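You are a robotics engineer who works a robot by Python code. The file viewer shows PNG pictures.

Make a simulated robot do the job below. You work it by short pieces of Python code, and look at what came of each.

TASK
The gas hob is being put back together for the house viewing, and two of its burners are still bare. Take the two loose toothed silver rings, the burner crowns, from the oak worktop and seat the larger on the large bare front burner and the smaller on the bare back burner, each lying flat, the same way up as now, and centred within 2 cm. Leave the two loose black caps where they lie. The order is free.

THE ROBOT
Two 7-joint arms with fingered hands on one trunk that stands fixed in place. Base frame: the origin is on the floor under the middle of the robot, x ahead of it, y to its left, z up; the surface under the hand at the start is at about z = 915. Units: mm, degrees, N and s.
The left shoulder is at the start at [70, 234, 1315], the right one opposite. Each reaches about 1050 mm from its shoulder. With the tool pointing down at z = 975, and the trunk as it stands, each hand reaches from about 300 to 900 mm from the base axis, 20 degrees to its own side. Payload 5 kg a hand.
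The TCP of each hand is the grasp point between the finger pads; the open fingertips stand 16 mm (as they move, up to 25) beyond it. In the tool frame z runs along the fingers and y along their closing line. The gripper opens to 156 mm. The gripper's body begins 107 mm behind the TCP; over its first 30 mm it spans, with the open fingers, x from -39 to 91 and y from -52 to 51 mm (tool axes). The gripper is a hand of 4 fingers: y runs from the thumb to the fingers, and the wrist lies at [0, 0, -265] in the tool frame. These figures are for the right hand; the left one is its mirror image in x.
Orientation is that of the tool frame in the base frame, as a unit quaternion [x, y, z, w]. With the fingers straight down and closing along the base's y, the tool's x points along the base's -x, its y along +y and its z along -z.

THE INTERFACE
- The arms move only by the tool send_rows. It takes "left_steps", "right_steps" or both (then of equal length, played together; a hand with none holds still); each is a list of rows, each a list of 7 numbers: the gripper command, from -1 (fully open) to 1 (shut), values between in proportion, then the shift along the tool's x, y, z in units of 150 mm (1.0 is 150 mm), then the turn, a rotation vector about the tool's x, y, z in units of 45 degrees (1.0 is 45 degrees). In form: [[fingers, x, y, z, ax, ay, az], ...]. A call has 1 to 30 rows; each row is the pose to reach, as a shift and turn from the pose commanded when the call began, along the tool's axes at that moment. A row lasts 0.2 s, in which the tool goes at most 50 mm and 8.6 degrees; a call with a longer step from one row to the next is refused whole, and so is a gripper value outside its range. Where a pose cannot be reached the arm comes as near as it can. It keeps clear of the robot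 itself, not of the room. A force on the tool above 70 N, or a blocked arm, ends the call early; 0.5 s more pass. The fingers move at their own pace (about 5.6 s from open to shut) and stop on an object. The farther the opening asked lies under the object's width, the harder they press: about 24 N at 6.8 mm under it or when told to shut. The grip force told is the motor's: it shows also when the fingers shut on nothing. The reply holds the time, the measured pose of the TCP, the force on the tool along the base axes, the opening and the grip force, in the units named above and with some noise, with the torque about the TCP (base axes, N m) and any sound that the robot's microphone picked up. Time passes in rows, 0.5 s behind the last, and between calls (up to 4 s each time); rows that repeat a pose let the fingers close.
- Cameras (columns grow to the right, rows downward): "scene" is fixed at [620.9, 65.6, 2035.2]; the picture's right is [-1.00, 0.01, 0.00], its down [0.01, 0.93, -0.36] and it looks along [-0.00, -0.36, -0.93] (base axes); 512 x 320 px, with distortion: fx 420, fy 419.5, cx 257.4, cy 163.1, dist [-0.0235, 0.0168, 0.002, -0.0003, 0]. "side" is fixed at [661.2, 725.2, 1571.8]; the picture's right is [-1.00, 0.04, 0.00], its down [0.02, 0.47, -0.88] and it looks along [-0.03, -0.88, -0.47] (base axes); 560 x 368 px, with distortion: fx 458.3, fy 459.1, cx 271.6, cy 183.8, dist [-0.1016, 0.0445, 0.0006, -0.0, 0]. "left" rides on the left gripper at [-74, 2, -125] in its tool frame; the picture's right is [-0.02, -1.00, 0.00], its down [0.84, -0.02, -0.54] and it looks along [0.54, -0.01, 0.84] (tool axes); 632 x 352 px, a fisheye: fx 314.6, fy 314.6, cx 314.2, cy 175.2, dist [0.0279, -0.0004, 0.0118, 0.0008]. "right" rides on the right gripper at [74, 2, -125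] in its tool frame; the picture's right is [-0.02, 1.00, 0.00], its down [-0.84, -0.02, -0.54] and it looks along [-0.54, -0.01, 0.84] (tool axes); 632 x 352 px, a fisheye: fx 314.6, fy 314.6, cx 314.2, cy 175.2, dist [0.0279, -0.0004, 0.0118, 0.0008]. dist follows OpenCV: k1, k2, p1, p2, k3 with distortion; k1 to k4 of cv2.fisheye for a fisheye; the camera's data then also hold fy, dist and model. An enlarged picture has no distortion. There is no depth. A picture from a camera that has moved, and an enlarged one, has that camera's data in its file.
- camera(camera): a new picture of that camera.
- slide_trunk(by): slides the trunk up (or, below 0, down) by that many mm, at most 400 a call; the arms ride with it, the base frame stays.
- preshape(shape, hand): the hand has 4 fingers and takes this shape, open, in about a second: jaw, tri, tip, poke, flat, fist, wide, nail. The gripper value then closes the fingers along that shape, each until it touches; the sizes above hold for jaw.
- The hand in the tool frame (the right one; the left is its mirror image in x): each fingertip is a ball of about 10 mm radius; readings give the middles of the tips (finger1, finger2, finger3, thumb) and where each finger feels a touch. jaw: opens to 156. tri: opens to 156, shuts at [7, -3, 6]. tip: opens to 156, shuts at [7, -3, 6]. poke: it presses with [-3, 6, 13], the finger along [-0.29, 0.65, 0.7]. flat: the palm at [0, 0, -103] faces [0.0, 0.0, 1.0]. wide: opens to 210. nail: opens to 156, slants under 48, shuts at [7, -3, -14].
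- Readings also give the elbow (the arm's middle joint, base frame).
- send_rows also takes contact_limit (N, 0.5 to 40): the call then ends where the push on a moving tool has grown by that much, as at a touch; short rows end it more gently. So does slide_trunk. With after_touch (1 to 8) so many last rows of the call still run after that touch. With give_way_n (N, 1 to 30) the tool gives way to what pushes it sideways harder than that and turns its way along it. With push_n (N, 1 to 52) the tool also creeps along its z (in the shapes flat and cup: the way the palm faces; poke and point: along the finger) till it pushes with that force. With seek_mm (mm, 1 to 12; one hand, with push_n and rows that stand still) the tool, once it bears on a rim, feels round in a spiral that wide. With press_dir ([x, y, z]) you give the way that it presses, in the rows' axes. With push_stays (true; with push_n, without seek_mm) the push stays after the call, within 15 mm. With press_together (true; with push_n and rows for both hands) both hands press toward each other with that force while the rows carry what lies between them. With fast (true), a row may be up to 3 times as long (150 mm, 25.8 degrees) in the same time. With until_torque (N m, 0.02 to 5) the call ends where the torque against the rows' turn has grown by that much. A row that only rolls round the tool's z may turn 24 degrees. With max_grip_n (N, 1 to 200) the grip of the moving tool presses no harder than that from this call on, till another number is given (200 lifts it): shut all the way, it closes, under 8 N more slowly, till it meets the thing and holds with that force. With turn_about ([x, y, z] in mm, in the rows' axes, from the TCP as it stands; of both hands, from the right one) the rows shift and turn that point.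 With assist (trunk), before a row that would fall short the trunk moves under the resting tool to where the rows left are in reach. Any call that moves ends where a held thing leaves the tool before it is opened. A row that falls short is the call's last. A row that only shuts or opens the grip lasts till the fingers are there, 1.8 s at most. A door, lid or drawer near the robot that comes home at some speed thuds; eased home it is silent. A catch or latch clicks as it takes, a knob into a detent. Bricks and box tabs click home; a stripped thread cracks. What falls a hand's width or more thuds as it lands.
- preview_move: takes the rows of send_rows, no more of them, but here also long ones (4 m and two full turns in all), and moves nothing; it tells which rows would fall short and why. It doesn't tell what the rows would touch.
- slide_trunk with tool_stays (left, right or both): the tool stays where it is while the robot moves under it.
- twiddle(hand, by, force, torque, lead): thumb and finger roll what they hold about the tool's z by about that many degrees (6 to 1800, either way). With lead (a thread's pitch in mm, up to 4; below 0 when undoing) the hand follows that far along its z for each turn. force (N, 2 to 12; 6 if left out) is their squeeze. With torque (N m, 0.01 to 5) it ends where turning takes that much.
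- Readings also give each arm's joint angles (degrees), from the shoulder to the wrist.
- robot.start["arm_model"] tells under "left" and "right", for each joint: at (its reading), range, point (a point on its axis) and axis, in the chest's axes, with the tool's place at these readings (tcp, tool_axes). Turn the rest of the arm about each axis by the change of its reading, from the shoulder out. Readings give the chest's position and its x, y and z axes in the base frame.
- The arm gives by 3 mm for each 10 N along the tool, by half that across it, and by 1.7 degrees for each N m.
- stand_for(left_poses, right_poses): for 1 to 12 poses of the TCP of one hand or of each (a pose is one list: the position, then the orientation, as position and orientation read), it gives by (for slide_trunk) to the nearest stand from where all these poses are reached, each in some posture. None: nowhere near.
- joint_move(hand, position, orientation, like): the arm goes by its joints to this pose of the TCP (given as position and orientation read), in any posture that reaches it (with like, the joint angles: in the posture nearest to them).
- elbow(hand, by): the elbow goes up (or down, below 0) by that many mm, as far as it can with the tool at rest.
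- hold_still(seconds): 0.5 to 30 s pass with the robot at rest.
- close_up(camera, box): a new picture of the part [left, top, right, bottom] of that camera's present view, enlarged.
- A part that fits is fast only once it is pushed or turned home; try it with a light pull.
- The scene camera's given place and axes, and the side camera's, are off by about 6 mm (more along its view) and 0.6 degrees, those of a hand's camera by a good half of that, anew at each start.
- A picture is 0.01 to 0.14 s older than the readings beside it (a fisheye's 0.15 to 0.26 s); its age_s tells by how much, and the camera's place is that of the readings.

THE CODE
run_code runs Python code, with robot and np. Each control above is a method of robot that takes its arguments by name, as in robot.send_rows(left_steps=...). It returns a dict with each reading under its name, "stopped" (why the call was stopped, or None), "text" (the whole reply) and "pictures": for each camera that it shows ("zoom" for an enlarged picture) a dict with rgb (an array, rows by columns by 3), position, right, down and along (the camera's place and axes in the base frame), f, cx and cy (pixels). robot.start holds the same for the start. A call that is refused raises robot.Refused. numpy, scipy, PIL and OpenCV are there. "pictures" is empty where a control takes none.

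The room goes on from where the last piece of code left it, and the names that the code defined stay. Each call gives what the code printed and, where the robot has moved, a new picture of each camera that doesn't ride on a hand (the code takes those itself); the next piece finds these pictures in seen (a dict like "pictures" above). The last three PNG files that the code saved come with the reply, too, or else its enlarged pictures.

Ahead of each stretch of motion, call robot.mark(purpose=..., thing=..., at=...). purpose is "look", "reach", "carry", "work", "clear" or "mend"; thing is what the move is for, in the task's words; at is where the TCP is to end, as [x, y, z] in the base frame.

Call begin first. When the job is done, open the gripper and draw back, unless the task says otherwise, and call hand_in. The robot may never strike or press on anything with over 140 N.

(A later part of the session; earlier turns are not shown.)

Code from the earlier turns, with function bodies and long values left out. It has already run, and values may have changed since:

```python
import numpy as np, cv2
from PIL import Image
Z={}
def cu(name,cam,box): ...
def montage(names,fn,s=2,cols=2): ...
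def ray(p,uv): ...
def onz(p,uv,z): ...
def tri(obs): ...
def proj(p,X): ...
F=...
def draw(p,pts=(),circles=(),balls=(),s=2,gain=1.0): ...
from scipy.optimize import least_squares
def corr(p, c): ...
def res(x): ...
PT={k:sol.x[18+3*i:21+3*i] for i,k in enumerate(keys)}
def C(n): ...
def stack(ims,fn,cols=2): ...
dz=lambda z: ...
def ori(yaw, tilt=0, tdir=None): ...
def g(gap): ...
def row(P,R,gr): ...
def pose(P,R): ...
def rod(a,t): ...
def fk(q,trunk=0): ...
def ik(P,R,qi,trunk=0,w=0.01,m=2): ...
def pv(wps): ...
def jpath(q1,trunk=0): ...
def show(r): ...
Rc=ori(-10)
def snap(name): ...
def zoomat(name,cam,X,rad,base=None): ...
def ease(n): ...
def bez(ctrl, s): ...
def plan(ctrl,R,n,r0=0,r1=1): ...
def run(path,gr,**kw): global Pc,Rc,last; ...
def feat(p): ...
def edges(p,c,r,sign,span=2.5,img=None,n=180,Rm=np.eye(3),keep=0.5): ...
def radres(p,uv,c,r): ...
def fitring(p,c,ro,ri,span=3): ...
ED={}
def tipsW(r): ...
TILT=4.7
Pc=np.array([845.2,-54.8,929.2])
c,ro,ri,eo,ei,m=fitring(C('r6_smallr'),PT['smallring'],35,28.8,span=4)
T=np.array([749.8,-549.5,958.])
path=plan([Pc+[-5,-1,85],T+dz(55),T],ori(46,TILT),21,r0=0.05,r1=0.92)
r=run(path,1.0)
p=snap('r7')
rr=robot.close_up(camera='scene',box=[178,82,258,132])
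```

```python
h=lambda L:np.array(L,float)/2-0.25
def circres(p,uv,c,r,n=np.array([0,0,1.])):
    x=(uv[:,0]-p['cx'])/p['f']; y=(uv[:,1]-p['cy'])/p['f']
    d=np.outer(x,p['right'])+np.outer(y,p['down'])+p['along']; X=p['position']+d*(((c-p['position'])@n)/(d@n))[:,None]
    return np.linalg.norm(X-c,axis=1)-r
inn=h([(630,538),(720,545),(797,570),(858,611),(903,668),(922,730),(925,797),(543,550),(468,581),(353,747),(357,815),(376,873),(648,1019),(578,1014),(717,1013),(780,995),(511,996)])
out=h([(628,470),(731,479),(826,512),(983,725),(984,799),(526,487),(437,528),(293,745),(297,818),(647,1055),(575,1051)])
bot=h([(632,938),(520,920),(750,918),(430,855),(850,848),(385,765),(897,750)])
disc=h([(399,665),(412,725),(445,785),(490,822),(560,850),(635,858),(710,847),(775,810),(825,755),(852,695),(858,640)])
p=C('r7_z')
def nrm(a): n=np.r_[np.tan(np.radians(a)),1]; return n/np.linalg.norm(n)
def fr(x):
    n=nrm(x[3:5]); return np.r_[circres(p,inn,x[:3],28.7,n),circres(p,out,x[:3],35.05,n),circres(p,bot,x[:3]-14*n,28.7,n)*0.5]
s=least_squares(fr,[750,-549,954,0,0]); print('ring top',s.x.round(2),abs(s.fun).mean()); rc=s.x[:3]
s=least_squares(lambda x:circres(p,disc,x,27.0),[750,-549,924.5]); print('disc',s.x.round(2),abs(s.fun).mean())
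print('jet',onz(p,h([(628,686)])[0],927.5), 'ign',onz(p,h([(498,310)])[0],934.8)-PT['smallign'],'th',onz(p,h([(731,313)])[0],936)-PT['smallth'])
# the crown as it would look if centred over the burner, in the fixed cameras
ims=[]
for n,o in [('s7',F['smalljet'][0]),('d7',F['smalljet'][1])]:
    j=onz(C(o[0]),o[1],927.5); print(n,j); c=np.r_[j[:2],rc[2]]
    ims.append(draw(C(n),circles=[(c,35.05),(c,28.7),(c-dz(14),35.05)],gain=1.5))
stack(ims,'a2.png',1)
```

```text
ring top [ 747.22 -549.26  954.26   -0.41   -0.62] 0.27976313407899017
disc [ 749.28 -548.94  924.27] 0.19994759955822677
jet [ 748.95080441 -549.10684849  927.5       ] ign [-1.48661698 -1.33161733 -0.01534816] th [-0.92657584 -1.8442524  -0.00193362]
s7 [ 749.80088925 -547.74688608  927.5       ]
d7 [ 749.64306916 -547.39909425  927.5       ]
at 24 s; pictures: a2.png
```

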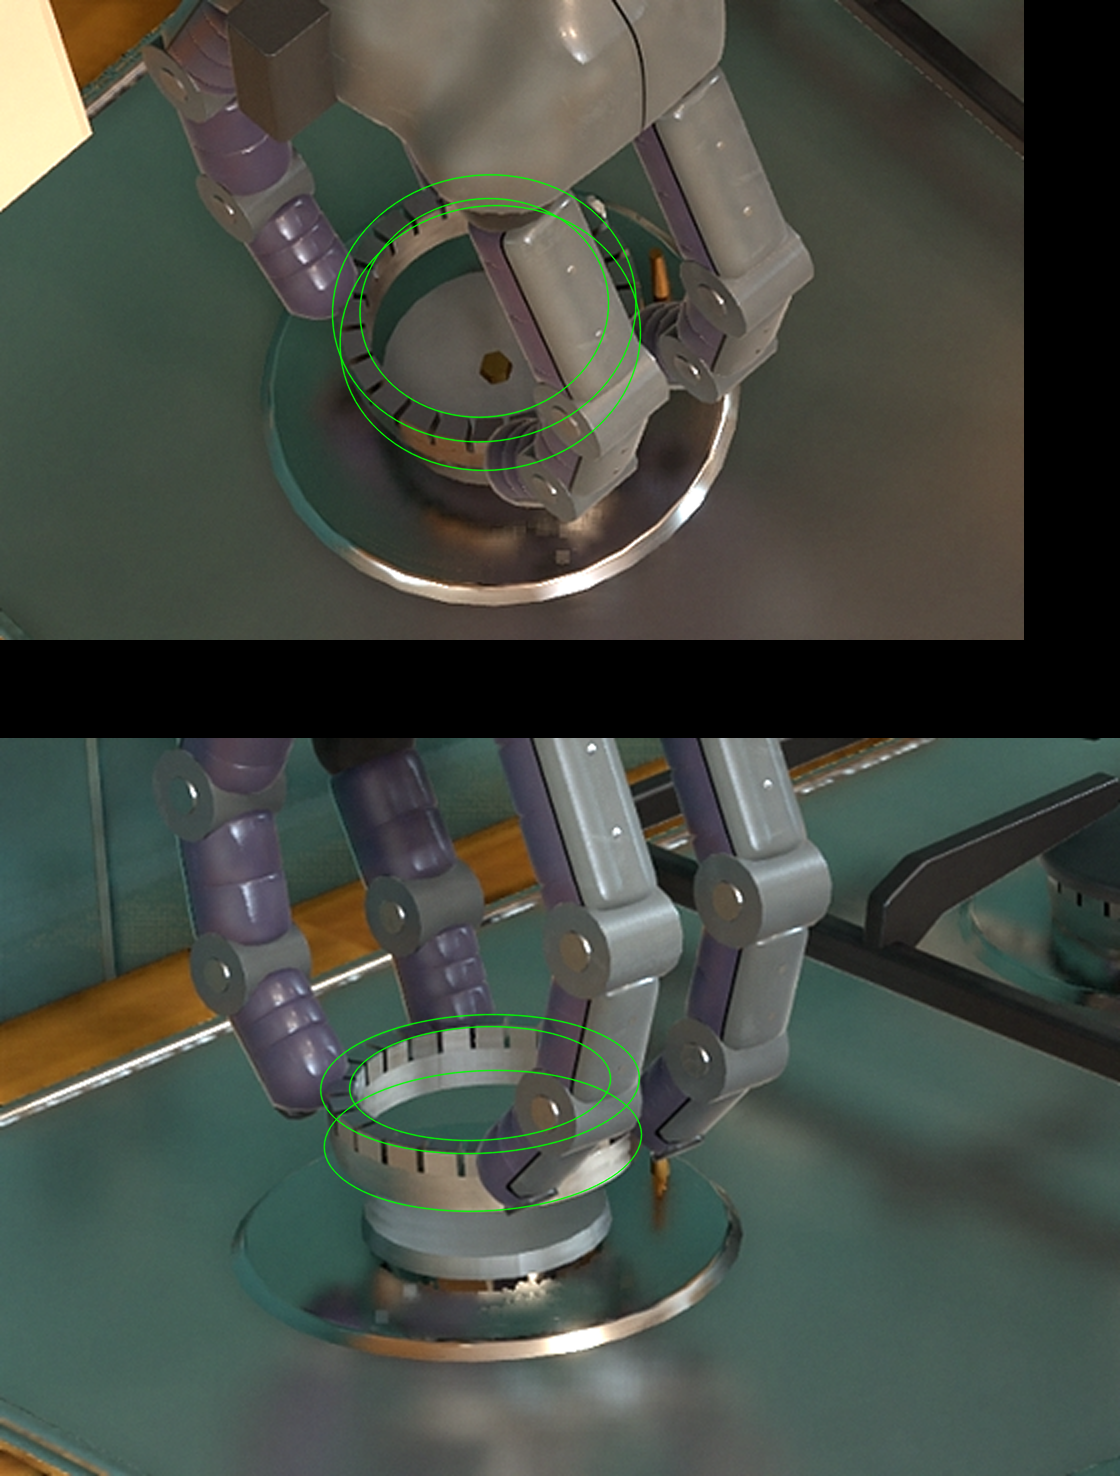

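```python
T=np.array([751.5,-550.0,935.5])
robot.mark(purpose="carry",thing="the smaller burner crown",at=[751.5,-550,937])
path=[(np.array([T[0],T[1],z]),Rc) for z in [953.5,949,945.5,942.5,940,938,936.5,935.5]]
r=run(path,1.0,contact_limit=4)
p=snap('r8'); zoomat('r8_z','right',PT['smalljet']+dz(5),62,p)
Image.fromarray(draw(C('r8_z'),gain=1.6)).save('a1.png')
rr=robot.close_up(camera='side',box=[193,150,273,202]); Z['d8']=rr['pictures']['zoom']
j=np.array([749.65,-547.4,927.5])
Image.fromarray(draw(C('d8'),circles=[(j-dz(8),35.05)],gain=1.5)).save('a3.png')
```

```text
stopped: stopped in row 8 (right hand): the force on the tool changed by as much as was asked; the commanded pose now lies on the row's line, as far along as the tool got
   time: 26.2
   right_position: [750.0, -549.7, 936.9]
   right_orientation: [-0.388, 0.921, 0.016, 0.036]
   right_contact_force: [-0.5, 0.5, 0.7]
   right_moment: [0.0, 0.01, -0.04]
   right_finger_gap: 50.2
   right_grip_force: 11.8
   right_shape: jaw
   right_fingertips: [[22.1, 35.7, 6.5], [-22.1, 36.1, 6.3], [-22.2, -32.9, 6.7], [22.4, -34.8, 5.9]]
   right_touch: [[19.0, 30.3, 6.1], [-18.6, 29.8, 6.2], [-18.6, -28.3, 5.7], [18.9, -28.0, 5.8]]
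   right_joint angles: [81.8, 49.2, -71.5, 33.8, -99.0, 90.3, 27.8]
   right_elbow: [322.7, -479.9, 1187.6]
   right joints allow a turn about the tool's z of: [140.0, -200.0]
   trunk travel left (down, up): [-600.0, 340.0]
   chest position: [-0.3, -1.1, 1212.5]
   stopped in row 8 (right hand): the force on the tool changed by as much as was asked; the commanded pose now lies on the row's line, as far along as the tool got
commanded pose taken from the reading
at 26 s; pictures: scene, side, a1.png, a3.png
```

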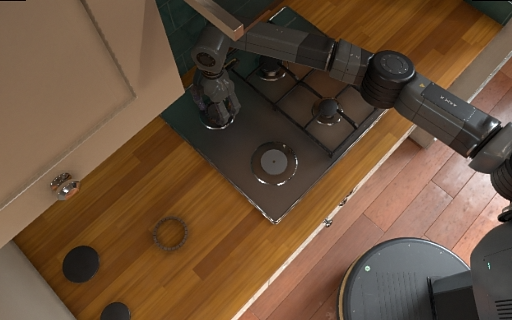

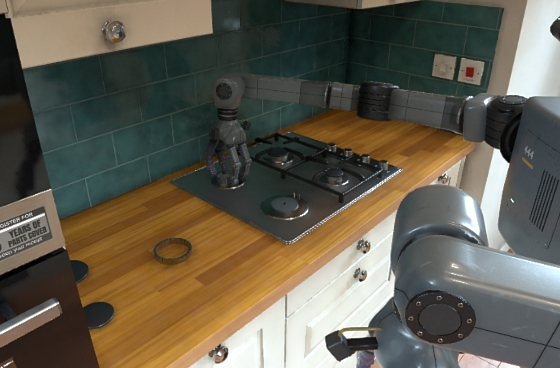

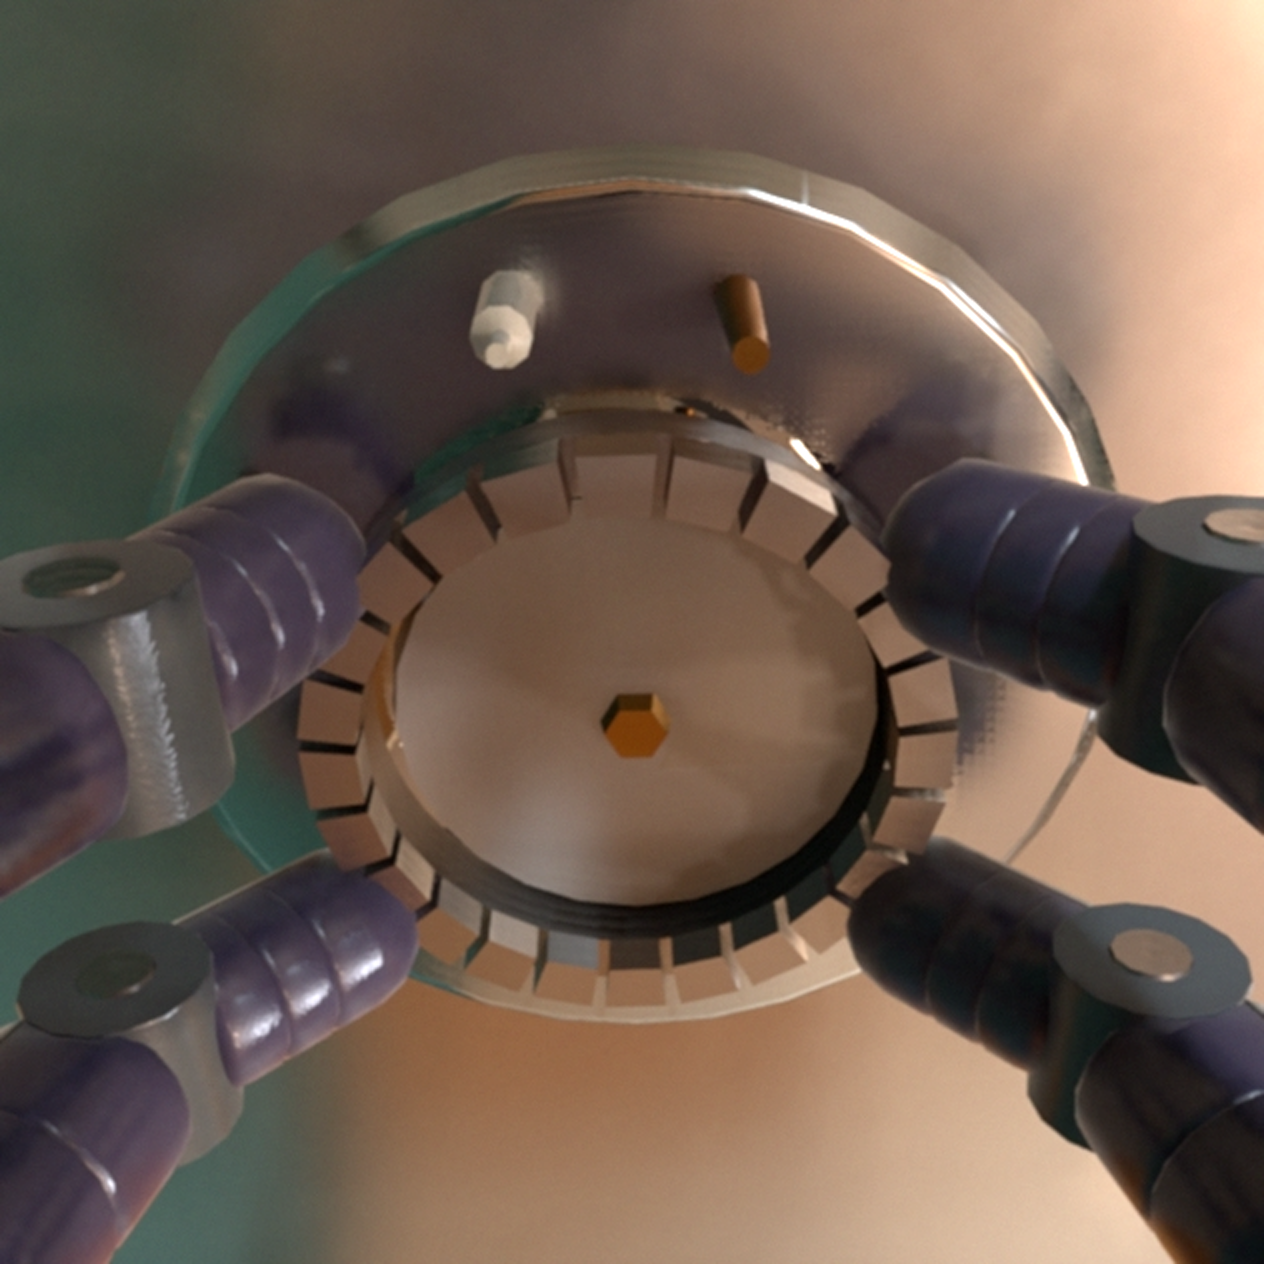

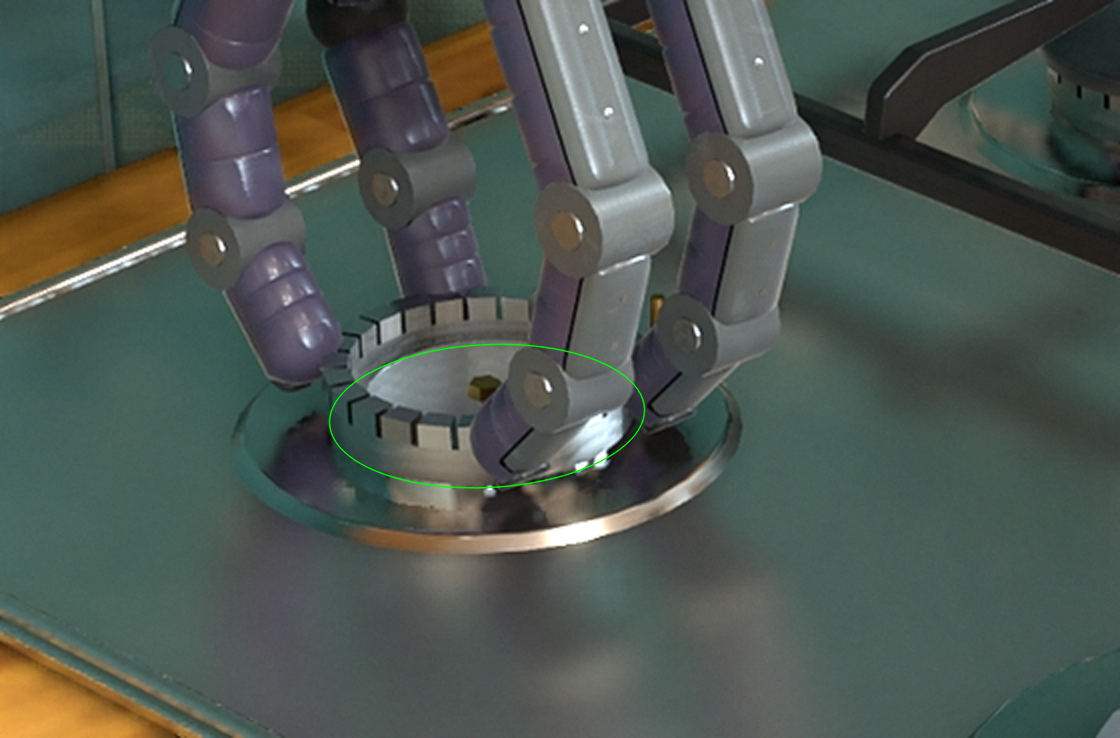

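```python
Pc=np.array([751.5,-550.0,937.0])
robot.mark(purpose="clear",thing="the smaller burner crown",at=[751.5,-550,937])
r=run([(Pc,Rc)],g(72))
if r['right_finger_gap']>64 and r['stopped'] is None:
    TILT=5.0
    T=np.array([866.0,-182.5,952.])
    robot.mark(purpose="reach",thing="the larger burner crown",at=[866,-182,929])
    path=plan([Pc+dz(55),Pc+dz(80),T+dz(50),T],ori(4,TILT),21,r0=0.08,r1=0.92)
    t=pv(path)['text'].split('\n')[0]; print(t); print(np.array([p_[0] for p_ in path[:6]]).round(1))
    if t.startswith('every'):
        r=run(path,[g(76)]*4+[g(100)]*17)
        p=snap('r9'); zoomat('r9_bigr','right',PT['bigring'],75,p)
        c,ro,ri,eo,ei,m=fitring(C('r9_bigr'),PT['bigring'],46,39.8,span=4); print(c,ro,ri,m)
        print(tipsW(r).round(1),tipsW(r).mean(0))
        Image.fromarray(draw(C('r9_bigr'),circles=[(c,ro),(c,ri)],gain=1.3,s=1)).save('a1.png')
        rr=robot.close_up(camera='side',box=[193,150,273,202]); Z['d9']=rr['pictures']['zoom']
        rr=robot.close_up(camera='scene',box=[178,87,258,137]); Z['s9']=rr['pictures']['zoom']
        stack([draw(C('d9'),gain=1.5,s=1),draw(C('s9'),gain=1.5,s=1)],'a2.png')
```

```text
stopped: None
   time: 27.4
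   right_position: [752.1, -550.7, 937.1]
   right_orientation: [-0.388, 0.921, 0.016, 0.036]
   right_contact_force: [0.4, -0.3, 0.1]
   right_mean force: [-0.17, 0.08, 0.61]
   right_moment: [0.02, -0.02, -0.03]
   right_finger_gap: 72.3
   right_grip_force: 0.0
   right_shape: jaw
   right_fingertips: [[22.7, 47.0, 5.7], [-22.0, 45.4, 5.5], [-22.0, -44.8, 5.5], [22.6, -45.7, 5.8]]
   right_joint angles: [81.7, 49.2, -71.5, 33.7, -99.0, 90.2, 27.8]
   right_elbow: [322.7, -479.9, 1187.6]
   right joints allow a turn about the tool's z of: [140.0, -200.0]
   trunk travel left (down, up): [-600.0, 340.0]
   chest position: [-0.1, -1.2, 1212.5]
every row is in reach
[[ 751.5 -550.   939.4]
 [ 751.5 -549.9  946.5]
 [ 752.  -548.4  958.1]
 [ 754.2 -541.3  972.1]
 [ 759.1 -525.6  983.2]
 [ 765.8 -504.2  990.3]]
stopped: None
   time: 31.9
   right_position: [866.4, -182.5, 953.4]
   right_orientation: [-0.037, 0.998, 0.001, 0.042]
   right_contact_force: [0.6, 0.2, 0.4]
   right_moment: [0.02, 0.0, 0.02]
   right_finger_gap: 97.6
   right_grip_force: 0.1
   right_shape: jaw
   right_fingertips: [[22.7, 58.5, 6.0], [-22.3, 58.7, 6.4], [-22.2, -58.5, 6.7], [22.5, -59.3, 5.3]]
   right_joint angles: [89.0, 5.3, -73.6, 7.6, -106.1, 86.3, 87.7]
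   right_elbow: [422.5, -233.2, 1216.6]
   right joints allow a turn about the tool's z of: [80.0, -260.0]
   trunk travel left (down, up): [-600.0, 340.0]
   chest position: [0.0, -1.1, 1212.5]
[ 865.34607467 -181.40179257  924.8       ] 45.2752262524399 39.04368664364686 0.10168861243435146
[[ 840.  -125.8  945.4]
 [ 884.8 -122.3  948.8]
 [ 893.4 -239.2  948.7]
 [ 848.9 -243.3  946.3]] [ 866.74856206 -182.63134792  947.3070223 ]
at 32 s; pictures: scene, side, a1.png, a2.png
```

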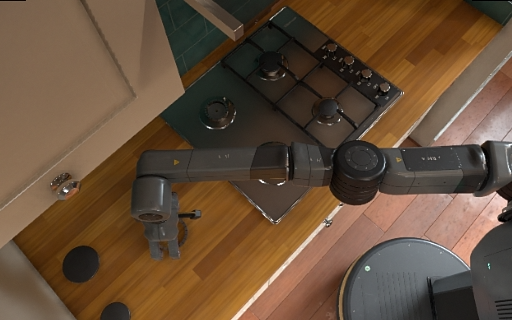

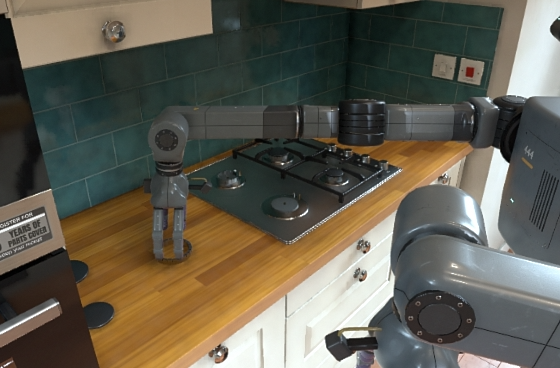

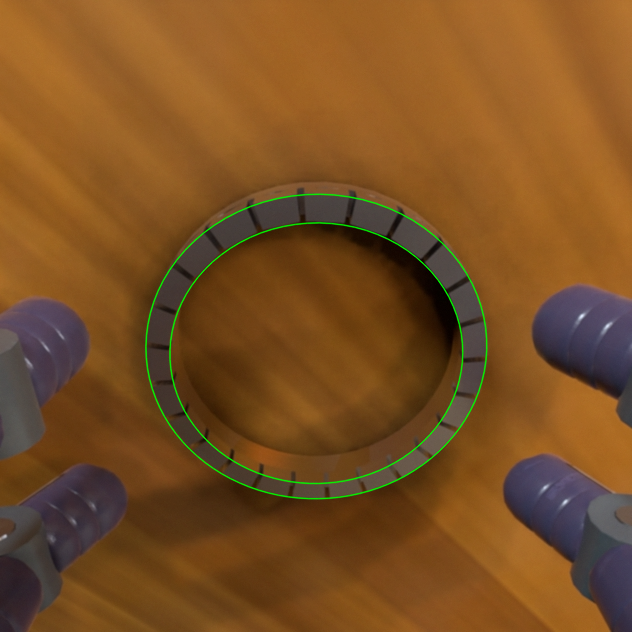

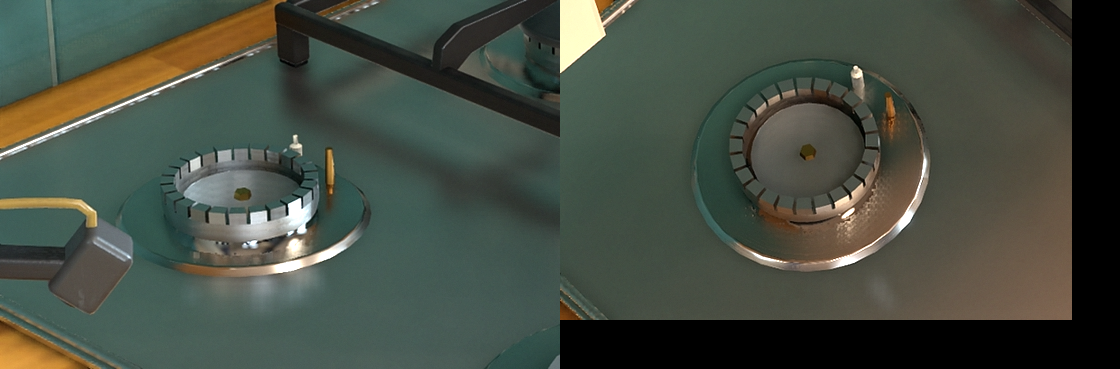

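```python
T=np.array([865.8,-181.8,927.0])
robot.mark(purpose="reach",thing="the larger burner crown",at=[865.8,-181.8,929])
r=run([(np.array([T[0],T[1],z]),Rc) for z in [947.5,943,938.5,934.5,931.5,929.5,928,927]],g(98),contact_limit=3)
p=snap('r10'); zoomat('r10_bigr','right',PT['bigring'],75,p)
c,ro,ri,eo,ei,m=fitring(C('r10_bigr'),PT['bigring'],46,39.8,span=4); print(c,ro,ri,m)
print(tipsW(r).round(1),tipsW(r).mean(0))
Image.fromarray(draw(C('r10_bigr'),circles=[(c,ro),(c,ri)],gain=1.3,s=1)).save('a1.png')
rr=robot.close_up(camera='side',box=[133,222,213,274]); Z['d10']=rr['pictures']['zoom']
Image.fromarray(draw(C('d10'),gain=1.3,s=1)).save('a3.png')
```

```text
stopped: None
   time: 34.1
   right_position: [865.1, -180.8, 929.0]
   right_orientation: [-0.036, 0.998, 0.003, 0.043]
   right_contact_force: [0.7, 0.4, 2.1]
   right_moment: [0.17, 0.1, 0.0]
   right_finger_gap: 98.3
   right_grip_force: 0.0
   right_shape: jaw
   right_fingertips: [[22.7, 58.5, 6.0], [-22.3, 58.7, 6.4], [-21.8, -57.7, 6.3], [21.7, -58.4, 6.8]]
   right_touch: [[27.4, 61.7, 16.8], -, -, -]
   right_joint angles: [86.9, 6.5, -73.8, 9.8, -105.8, 84.8, 88.8]
   right_elbow: [422.5, -241.6, 1205.9]
   right joints allow a turn about the tool's z of: [80.0, -260.0]
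   trunk travel left (down, up): [-600.0, 340.0]
   chest position: [-0.2, -1.5, 1212.6]
[ 864.07600746 -183.5434893   924.8       ] 45.7851904272417 39.42821183466964 0.14994834555673364
[[ 838.8 -124.   921.2]
 [ 883.6 -120.6  924.7]
 [ 891.5 -236.7  924.4]
 [ 848.3 -240.5  920.2]] [ 865.55186052 -180.47313343  922.6430467 ]
at 34 s; pictures: scene, side, a1.png, a3.png
```

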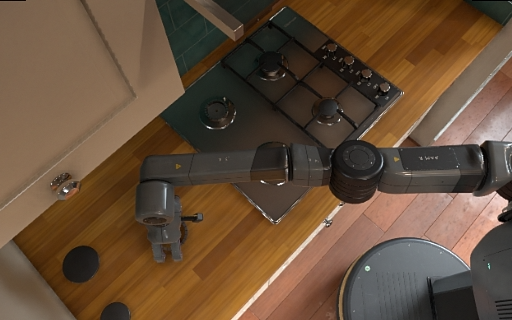

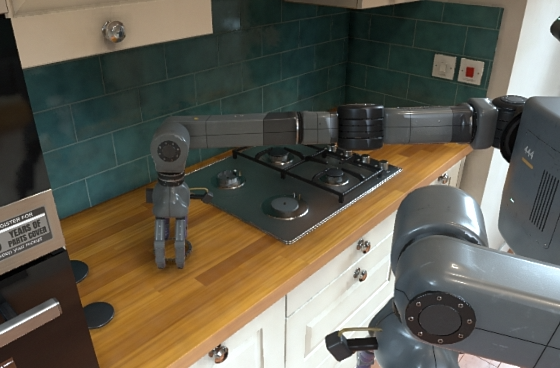

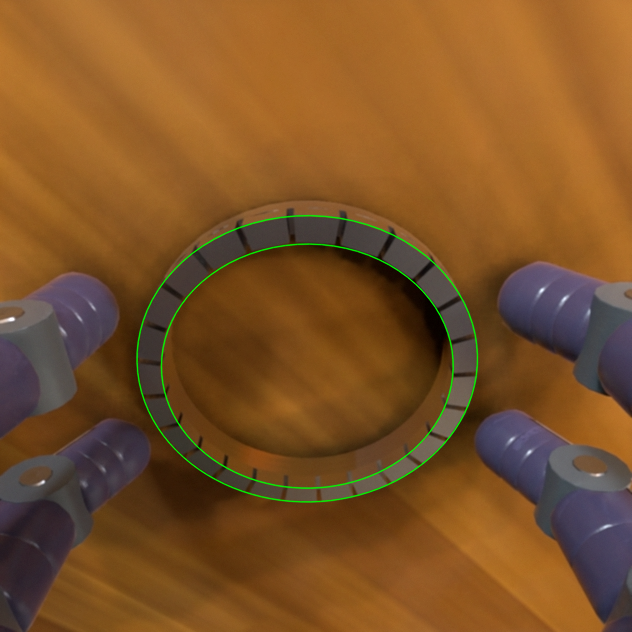

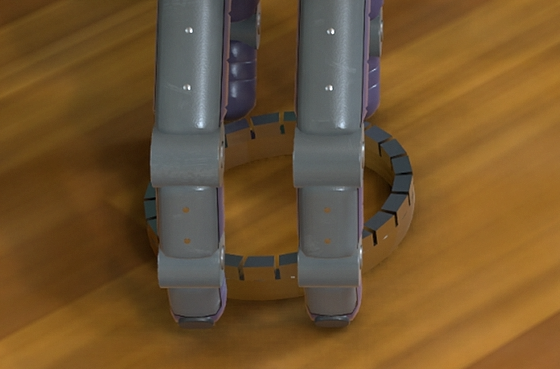

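```python
T=np.array([865.4,-183.3,927.6])
robot.mark(purpose="reach",thing="the larger burner crown",at=list(T))
r=run([(T,Rc)]*8,1.0,max_grip_n=12)
p=snap('r11'); zoomat('r11_bigr','right',PT['bigring'],70,p)
c,ro,ri,eo,ei,m=fitring(C('r11_bigr'),PT['bigring'],46,39.8,span=4); print(c,ro,ri,m)
print(tipsW(r).round(1),tipsW(r).mean(0))
Image.fromarray(draw(C('r11_bigr'),circles=[(c,ro),(c,ri)],gain=1.3,s=1)).save('a1.png')
```

```text
stopped: None
   time: 35.8
   right_position: [864.4, -182.3, 928.9]
   right_orientation: [-0.037, 0.998, 0.004, 0.042]
   right_contact_force: [-0.4, 0.5, 1.3]
   right_mean force: [0.21, 0.29, 1.17]
   right_moment: [0.08, 0.06, -0.06]
   right_finger_gap: 74.9
   right_grip_force: 12.8
   right_shape: jaw
   right_fingertips: [[21.7, 46.8, 5.2], [-22.8, 48.2, 6.5], [-22.5, -46.1, 6.2], [23.3, -47.3, 5.7]]
   right_touch: [[20.3, 42.1, 8.0], [-18.3, 42.7, 6.0], [-18.8, -39.6, 6.0], [18.4, -41.2, 6.3]]
   right_joint angles: [86.9, 6.8, -73.8, 10.2, -105.8, 84.9, 88.8]
   right_elbow: [421.7, -242.9, 1203.5]
   right joints allow a turn about the tool's z of: [80.0, -260.0]
   trunk travel left (down, up): [-600.0, 340.0]
   chest position: [-0.2, -0.9, 1212.5]
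[ 863.64858232 -182.46011536  924.8       ] 45.92509005139161 39.61426280577914 0.10032914516641966
[[ 839.8 -137.2  922.1]
 [ 884.  -132.5  924.6]
 [ 890.7 -226.5  924.4]
 [ 845.2 -231.1  921. ]] [ 864.9381095  -181.83009229  923.02928881]
at 36 s; pictures: scene, side, a1.png
```

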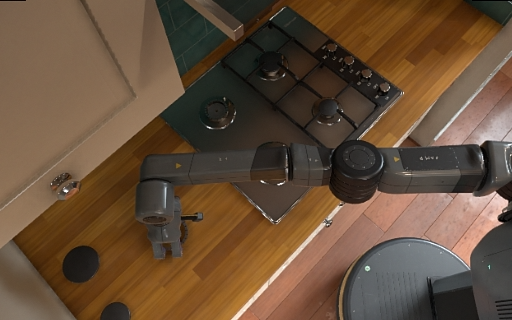

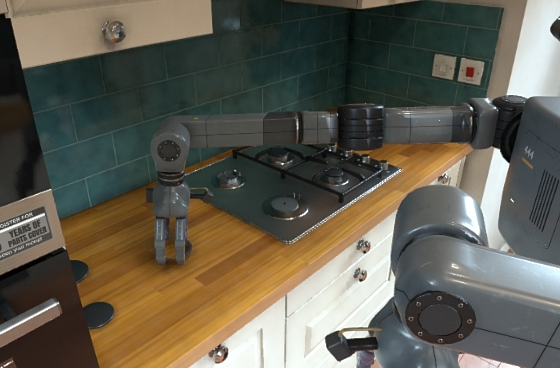

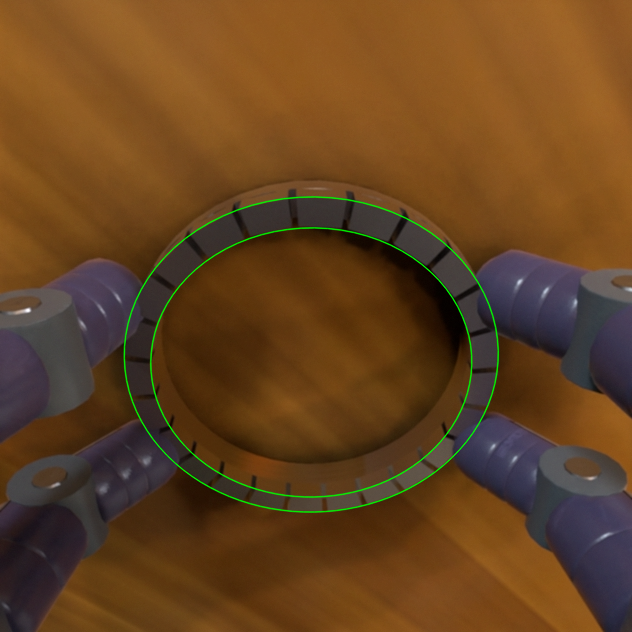

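```python
T=np.array([582.7,-381.3,957.])
robot.mark(purpose="carry",thing="the larger burner crown",at=[582.7,-381.3,937])
path=plan([Pc+[-6,0,75],T+dz(48),T],ori(46,4.9),17,r0=0.06,r1=0.92)
t=pv(path)['text'].split('\n')[0]; print(t)
assert t.startswith('every')
r=run(path,1.0)
p=snap('r12'); zoomat('r12_z','right',PT['bigjet']+dz(15),70,p)
Image.fromarray(draw(C('r12_z'),pts=[PT[k] for k in ['bigjet','bigign','bigth']],gain=1.5)).save('a1.png')
rr=robot.close_up(camera='side',box=[246,173,326,225]); Z['d12']=rr['pictures']['zoom']
rr=robot.close_up(camera='scene',box=[234,135,314,185]); Z['s12']=rr['pictures']['zoom']
ims=[]
for n,o in [('s12',F['bigjet'][0]),('d12',F['bigjet'][1])]:
    j=onz(C(o[0]),o[1],927.5); print(n,j); c=np.r_[j[:2],r['right_position'][2]-4]
    ims.append(draw(C(n),circles=[(c,46),(c,39.7),(c-dz(14),46)],gain=1.5))
stack(ims,'a2.png',1)
```

```text
every row is in reach
stopped: None
   time: 39.6
   right_position: [582.6, -381.3, 957.9]
   right_orientation: [-0.39, 0.92, 0.017, 0.038]
   right_contact_force: [0.0, 0.1, -0.9]
   right_moment: [0.02, 0.01, 0.0]
   right_finger_gap: 74.9
   right_grip_force: 11.6
   right_shape: jaw
   right_fingertips: [[21.7, 46.8, 5.2], [-22.8, 48.2, 6.5], [-22.5, -46.1, 6.2], [23.3, -47.3, 5.7]]
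   right_touch: [[19.1, 40.8, 5.8], [-18.1, 42.2, 5.9], [-18.5, -40.1, 6.3], [19.5, -41.1, 5.8]]
   right_joint angles: [73.1, 76.5, -70.0, 96.3, -91.2, 89.8, 63.2]
   right_elbow: [180.7, -567.3, 1191.6]
   right joints allow a turn about the tool's z of: [100.0, -230.0]
   trunk travel left (down, up): [-600.0, 340.0]
   chest position: [-0.1, -1.3, 1212.5]
s12 [ 581.99097989 -381.24311112  927.5       ]
d12 [ 582.17158794 -380.8003783   927.5       ]
at 40 s; pictures: scene, side, a1.png, a2.png
```

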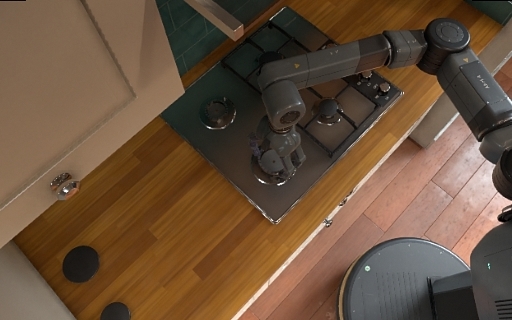

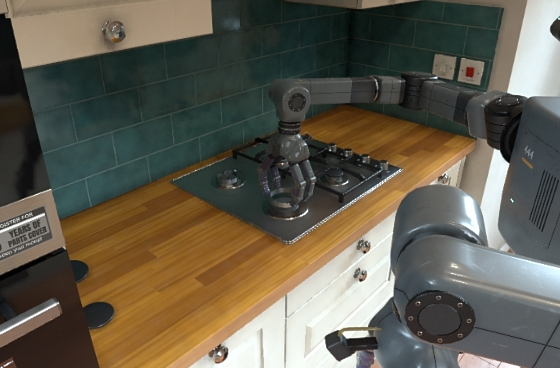

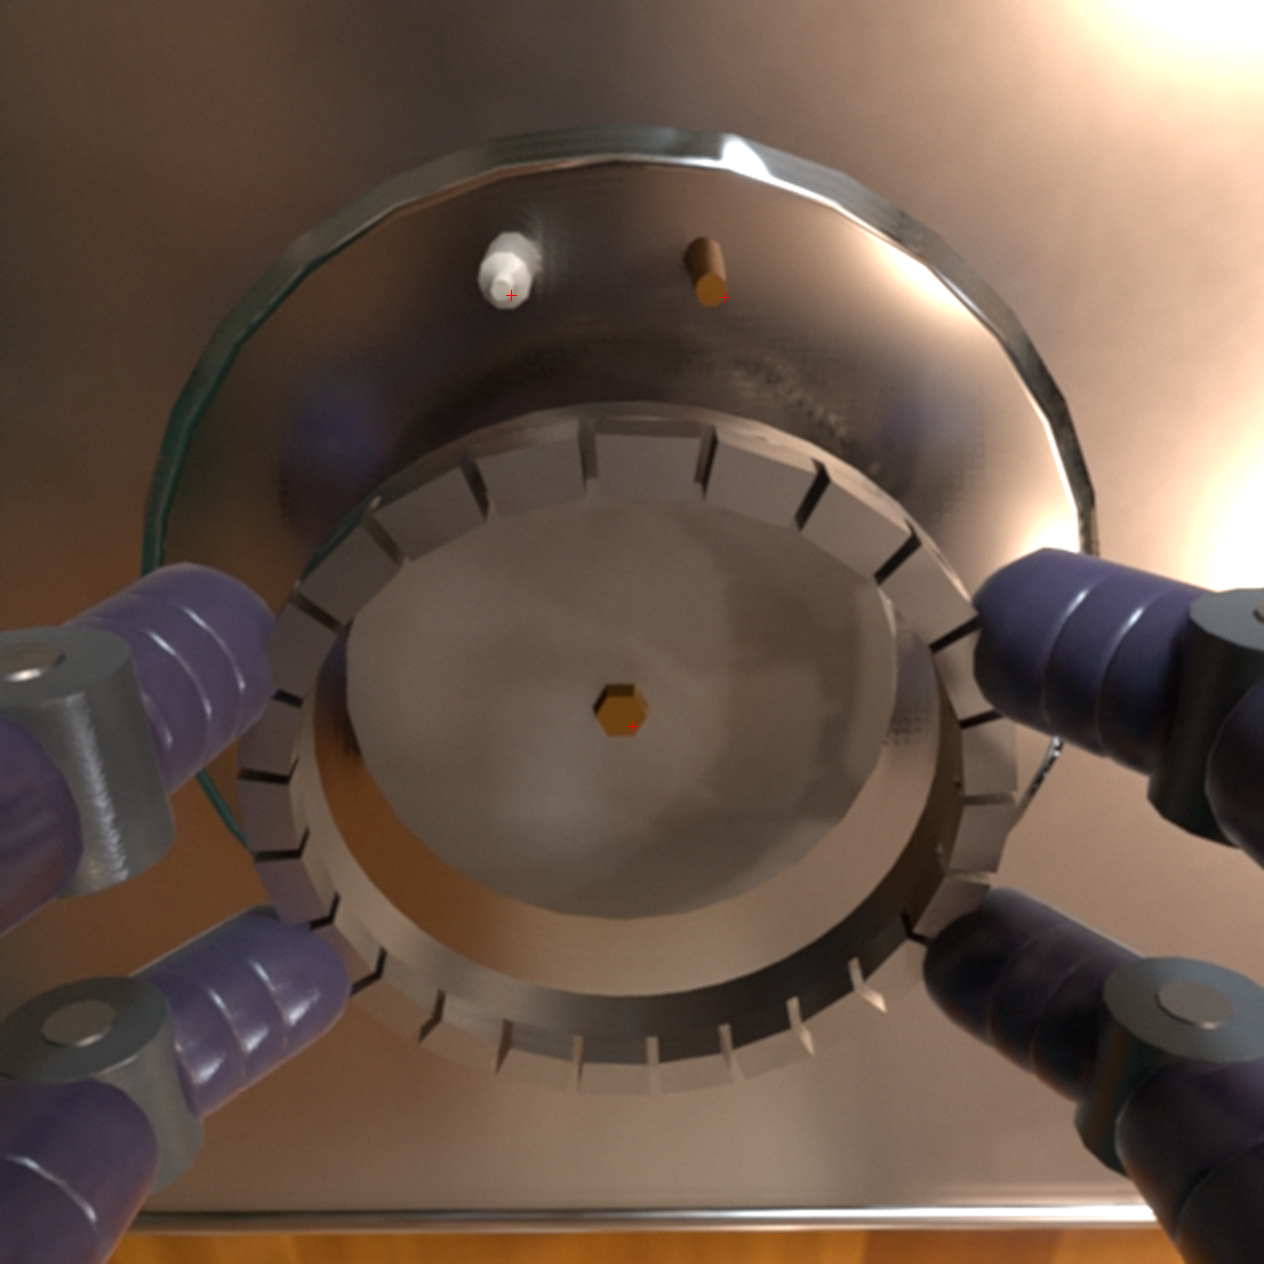

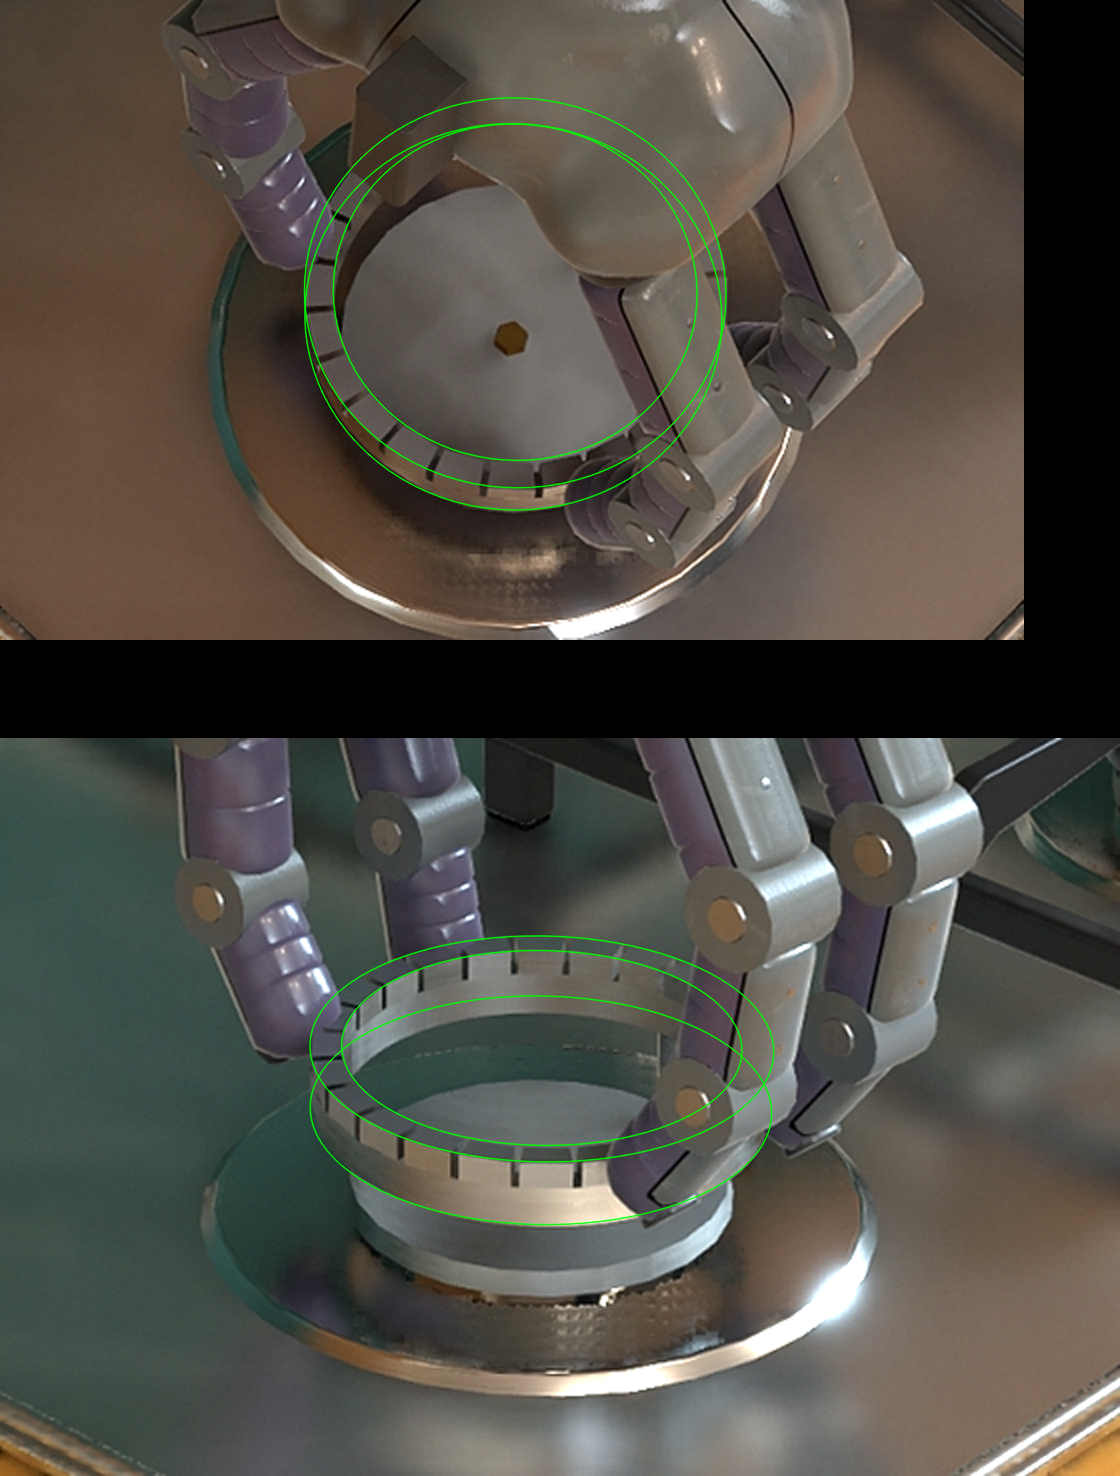

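```python
T=np.array([583.1,-381.6,935.])
robot.mark(purpose="carry",thing="the larger burner crown",at=[583.1,-381.6,937])
path=[(np.array([T[0],T[1],z]),Rc) for z in [952.5,948.5,945,942,939.5,937.5,936,934.7]]
r=run(path,1.0,contact_limit=4)
p=snap('r13'); zoomat('r13_z','right',PT['bigjet']+dz(5),70,p)
Image.fromarray(draw(C('r13_z'),gain=1.5,s=1)).save('a1.png')
rr=robot.close_up(camera='side',box=[246,178,326,230]); Z['d13']=rr['pictures']['zoom']
j=np.array([582.17,-380.8,927.5])
Image.fromarray(draw(C('d13'),circles=[(j-dz(8),46)],gain=1.5)).save('a3.png')
```

```text
stopped: stopped in row 8 (right hand): the force on the tool changed by as much as was asked; the commanded pose now lies on the row's line, as far along as the tool got
   time: 42.1
   right_position: [583.6, -381.5, 938.0]
   right_orientation: [-0.39, 0.92, 0.017, 0.037]
   right_contact_force: [-1.0, -0.4, 1.9]
   right_moment: [0.03, 0.05, -0.04]
   right_finger_gap: 74.9
   right_grip_force: 12.2
   right_shape: jaw
   right_fingertips: [[21.7, 46.8, 5.2], [-22.8, 48.2, 6.5], [-22.5, -46.1, 6.2], [23.3, -47.3, 5.7]]
   right_touch: [[19.3, 40.7, 5.3], [-17.7, 42.0, 5.5], [-18.5, -40.2, 5.1], [19.4, -40.5, 6.2]]
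   right_joint angles: [71.5, 76.3, -70.6, 96.1, -91.8, 87.7, 63.0]
   right_elbow: [178.0, -567.2, 1188.2]
   right joints allow a turn about the tool's z of: [100.0, -230.0]
   trunk travel left (down, up): [-600.0, 340.0]
   chest position: [-0.3, -1.2, 1212.5]
   stopped in row 8 (right hand): the force on the tool changed by as much as was asked; the commanded pose now lies on the row's line, as far along as the tool got
commanded pose taken from the reading
at 42 s; pictures: scene, side, a1.png, a3.png
```

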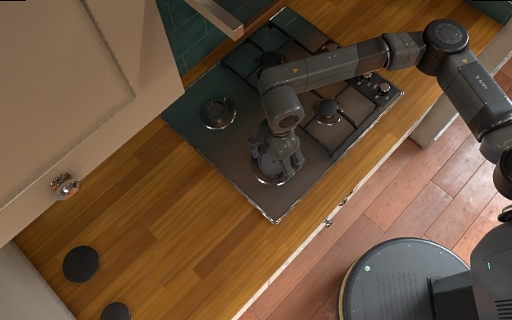

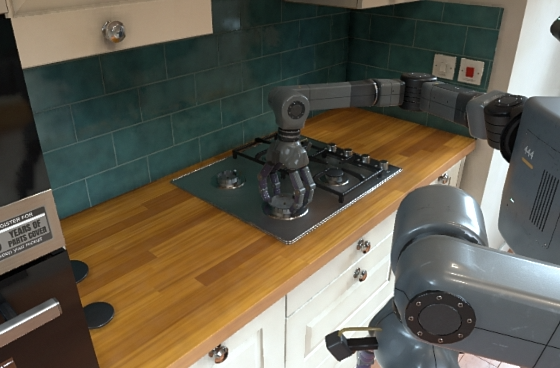

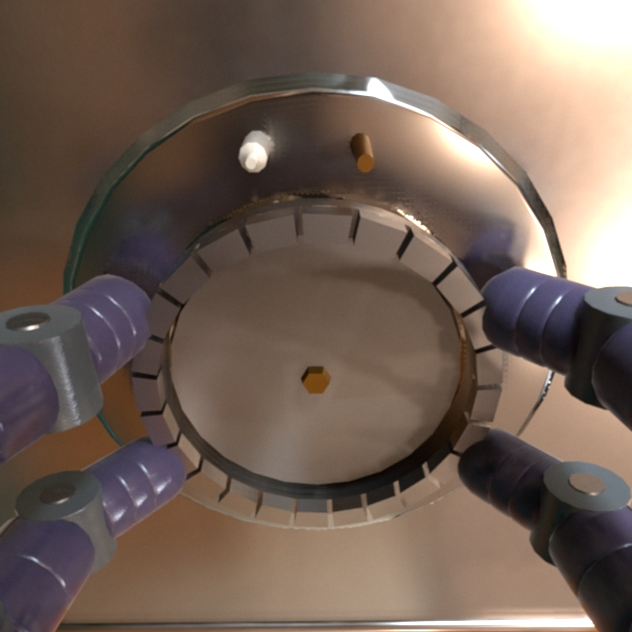

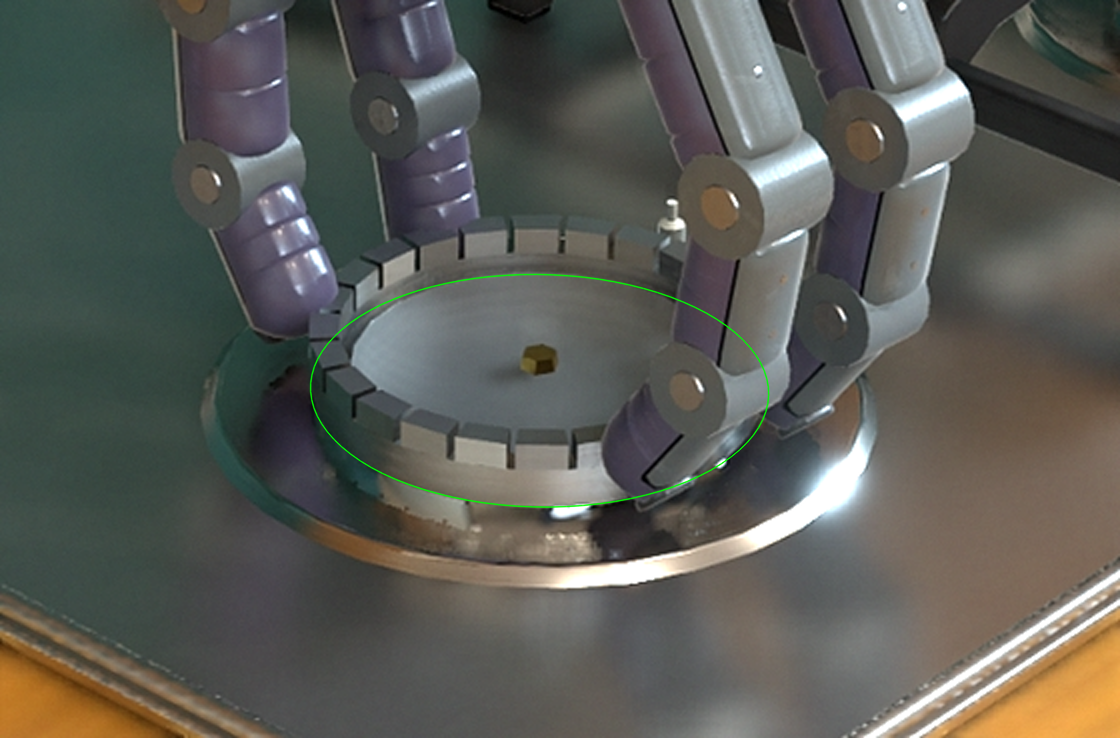

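```python
Pc=np.array([583.1,-381.6,937.5])
robot.mark(purpose="clear",thing="the larger burner crown",at=[485,-365,1070])
r=run([(Pc,Rc)],g(96))
assert r['right_finger_gap']>88 and r['stopped'] is None
path=plan([Pc+dz(70),Pc+dz(115),[485,-365,1070]],ori(46,0),13,r0=0.25)
t=pv(path)['text'].split('\n')[0]; print(t); assert t.startswith('every')
r=run(path,-1.0)
ims=[]
for n,cam,box,key,i,ro,ri in [('s14','scene',[234,137,314,187],'bigjet',0,46,39.7),('s15','scene',[178,87,258,137],'smalljet',0,35.05,28.7),('d14','side',[250,180,325,230],'bigjet',1,46,39.7),('d15','side',[198,157,268,203],'smalljet',1,35.05,28.7)]:
    Z[n]=robot.close_up(camera=cam,box=box)['pictures']['zoom']; o=F[key][i]; j=onz(C(o[0]),o[1],927.5)
    ims.append(draw(C(n),circles=[(j+dz(6),ro),(j+dz(6),ri)],gain=1.4,s=1))
stack(ims,'a1.png')
stack([cv2.resize(robot.start['pictures']['scene']['rgb'],None,fx=1.5,fy=1.5),cv2.resize(robot.camera(camera='scene')['pictures']['scene']['rgb'],None,fx=1.5,fy=1.5)],'a2.png')
```

```text
stopped: None
   time: 43.3
   right_position: [583.7, -381.5, 937.6]
   right_orientation: [-0.39, 0.92, 0.017, 0.037]
   right_contact_force: [0.2, -1.1, -0.7]
   right_mean force: [-0.21, 0.11, 0.66]
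   right_moment: [0.01, -0.03, -0.01]
   right_finger_gap: 94.7
   right_grip_force: 0.2
   right_shape: jaw
   right_fingertips: [[21.5, 57.1, 5.9], [-22.2, 56.7, 5.9], [-21.8, -57.2, 6.2], [22.9, -58.0, 6.3]]
   right_joint angles: [71.5, 76.4, -70.6, 96.2, -91.9, 87.6, 63.0]
   right_elbow: [180.1, -570.1, 1187.6]
   right joints allow a turn about the tool's z of: [100.0, -230.0]
   trunk travel left (down, up): [-600.0, 340.0]
   chest position: [-0.1, -1.2, 1212.5]
every row is in reach
stopped: None
   time: 46.3
   right_position: [485.2, -366.3, 1071.6]
   right_orientation: [-0.392, 0.92, 0.002, -0.001]
   right_contact_force: [-0.3, 0.2, -0.5]
   right_moment: [-0.01, 0.0, 0.02]
   right_finger_gap: 156.0
   right_grip_force: 0.0
   right_shape: jaw
   right_fingertips: [[22.0, 87.9, 6.2], [-22.1, 88.0, 6.1], [-21.7, -87.6, 5.6], [22.8, -88.1, 6.9]]
   right_joint angles: [78.7, 83.7, -62.0, 110.1, -85.1, 106.2, 70.6]
   right_elbow: [139.6, -578.3, 1217.4]
   right joints allow a turn about the tool's z of: [100.0, -240.0]
   trunk travel left (down, up): [-600.0, 340.0]
   chest position: [-0.3, -1.3, 1212.5]
at 46 s; pictures: scene, side, a1.png, a2.png
```

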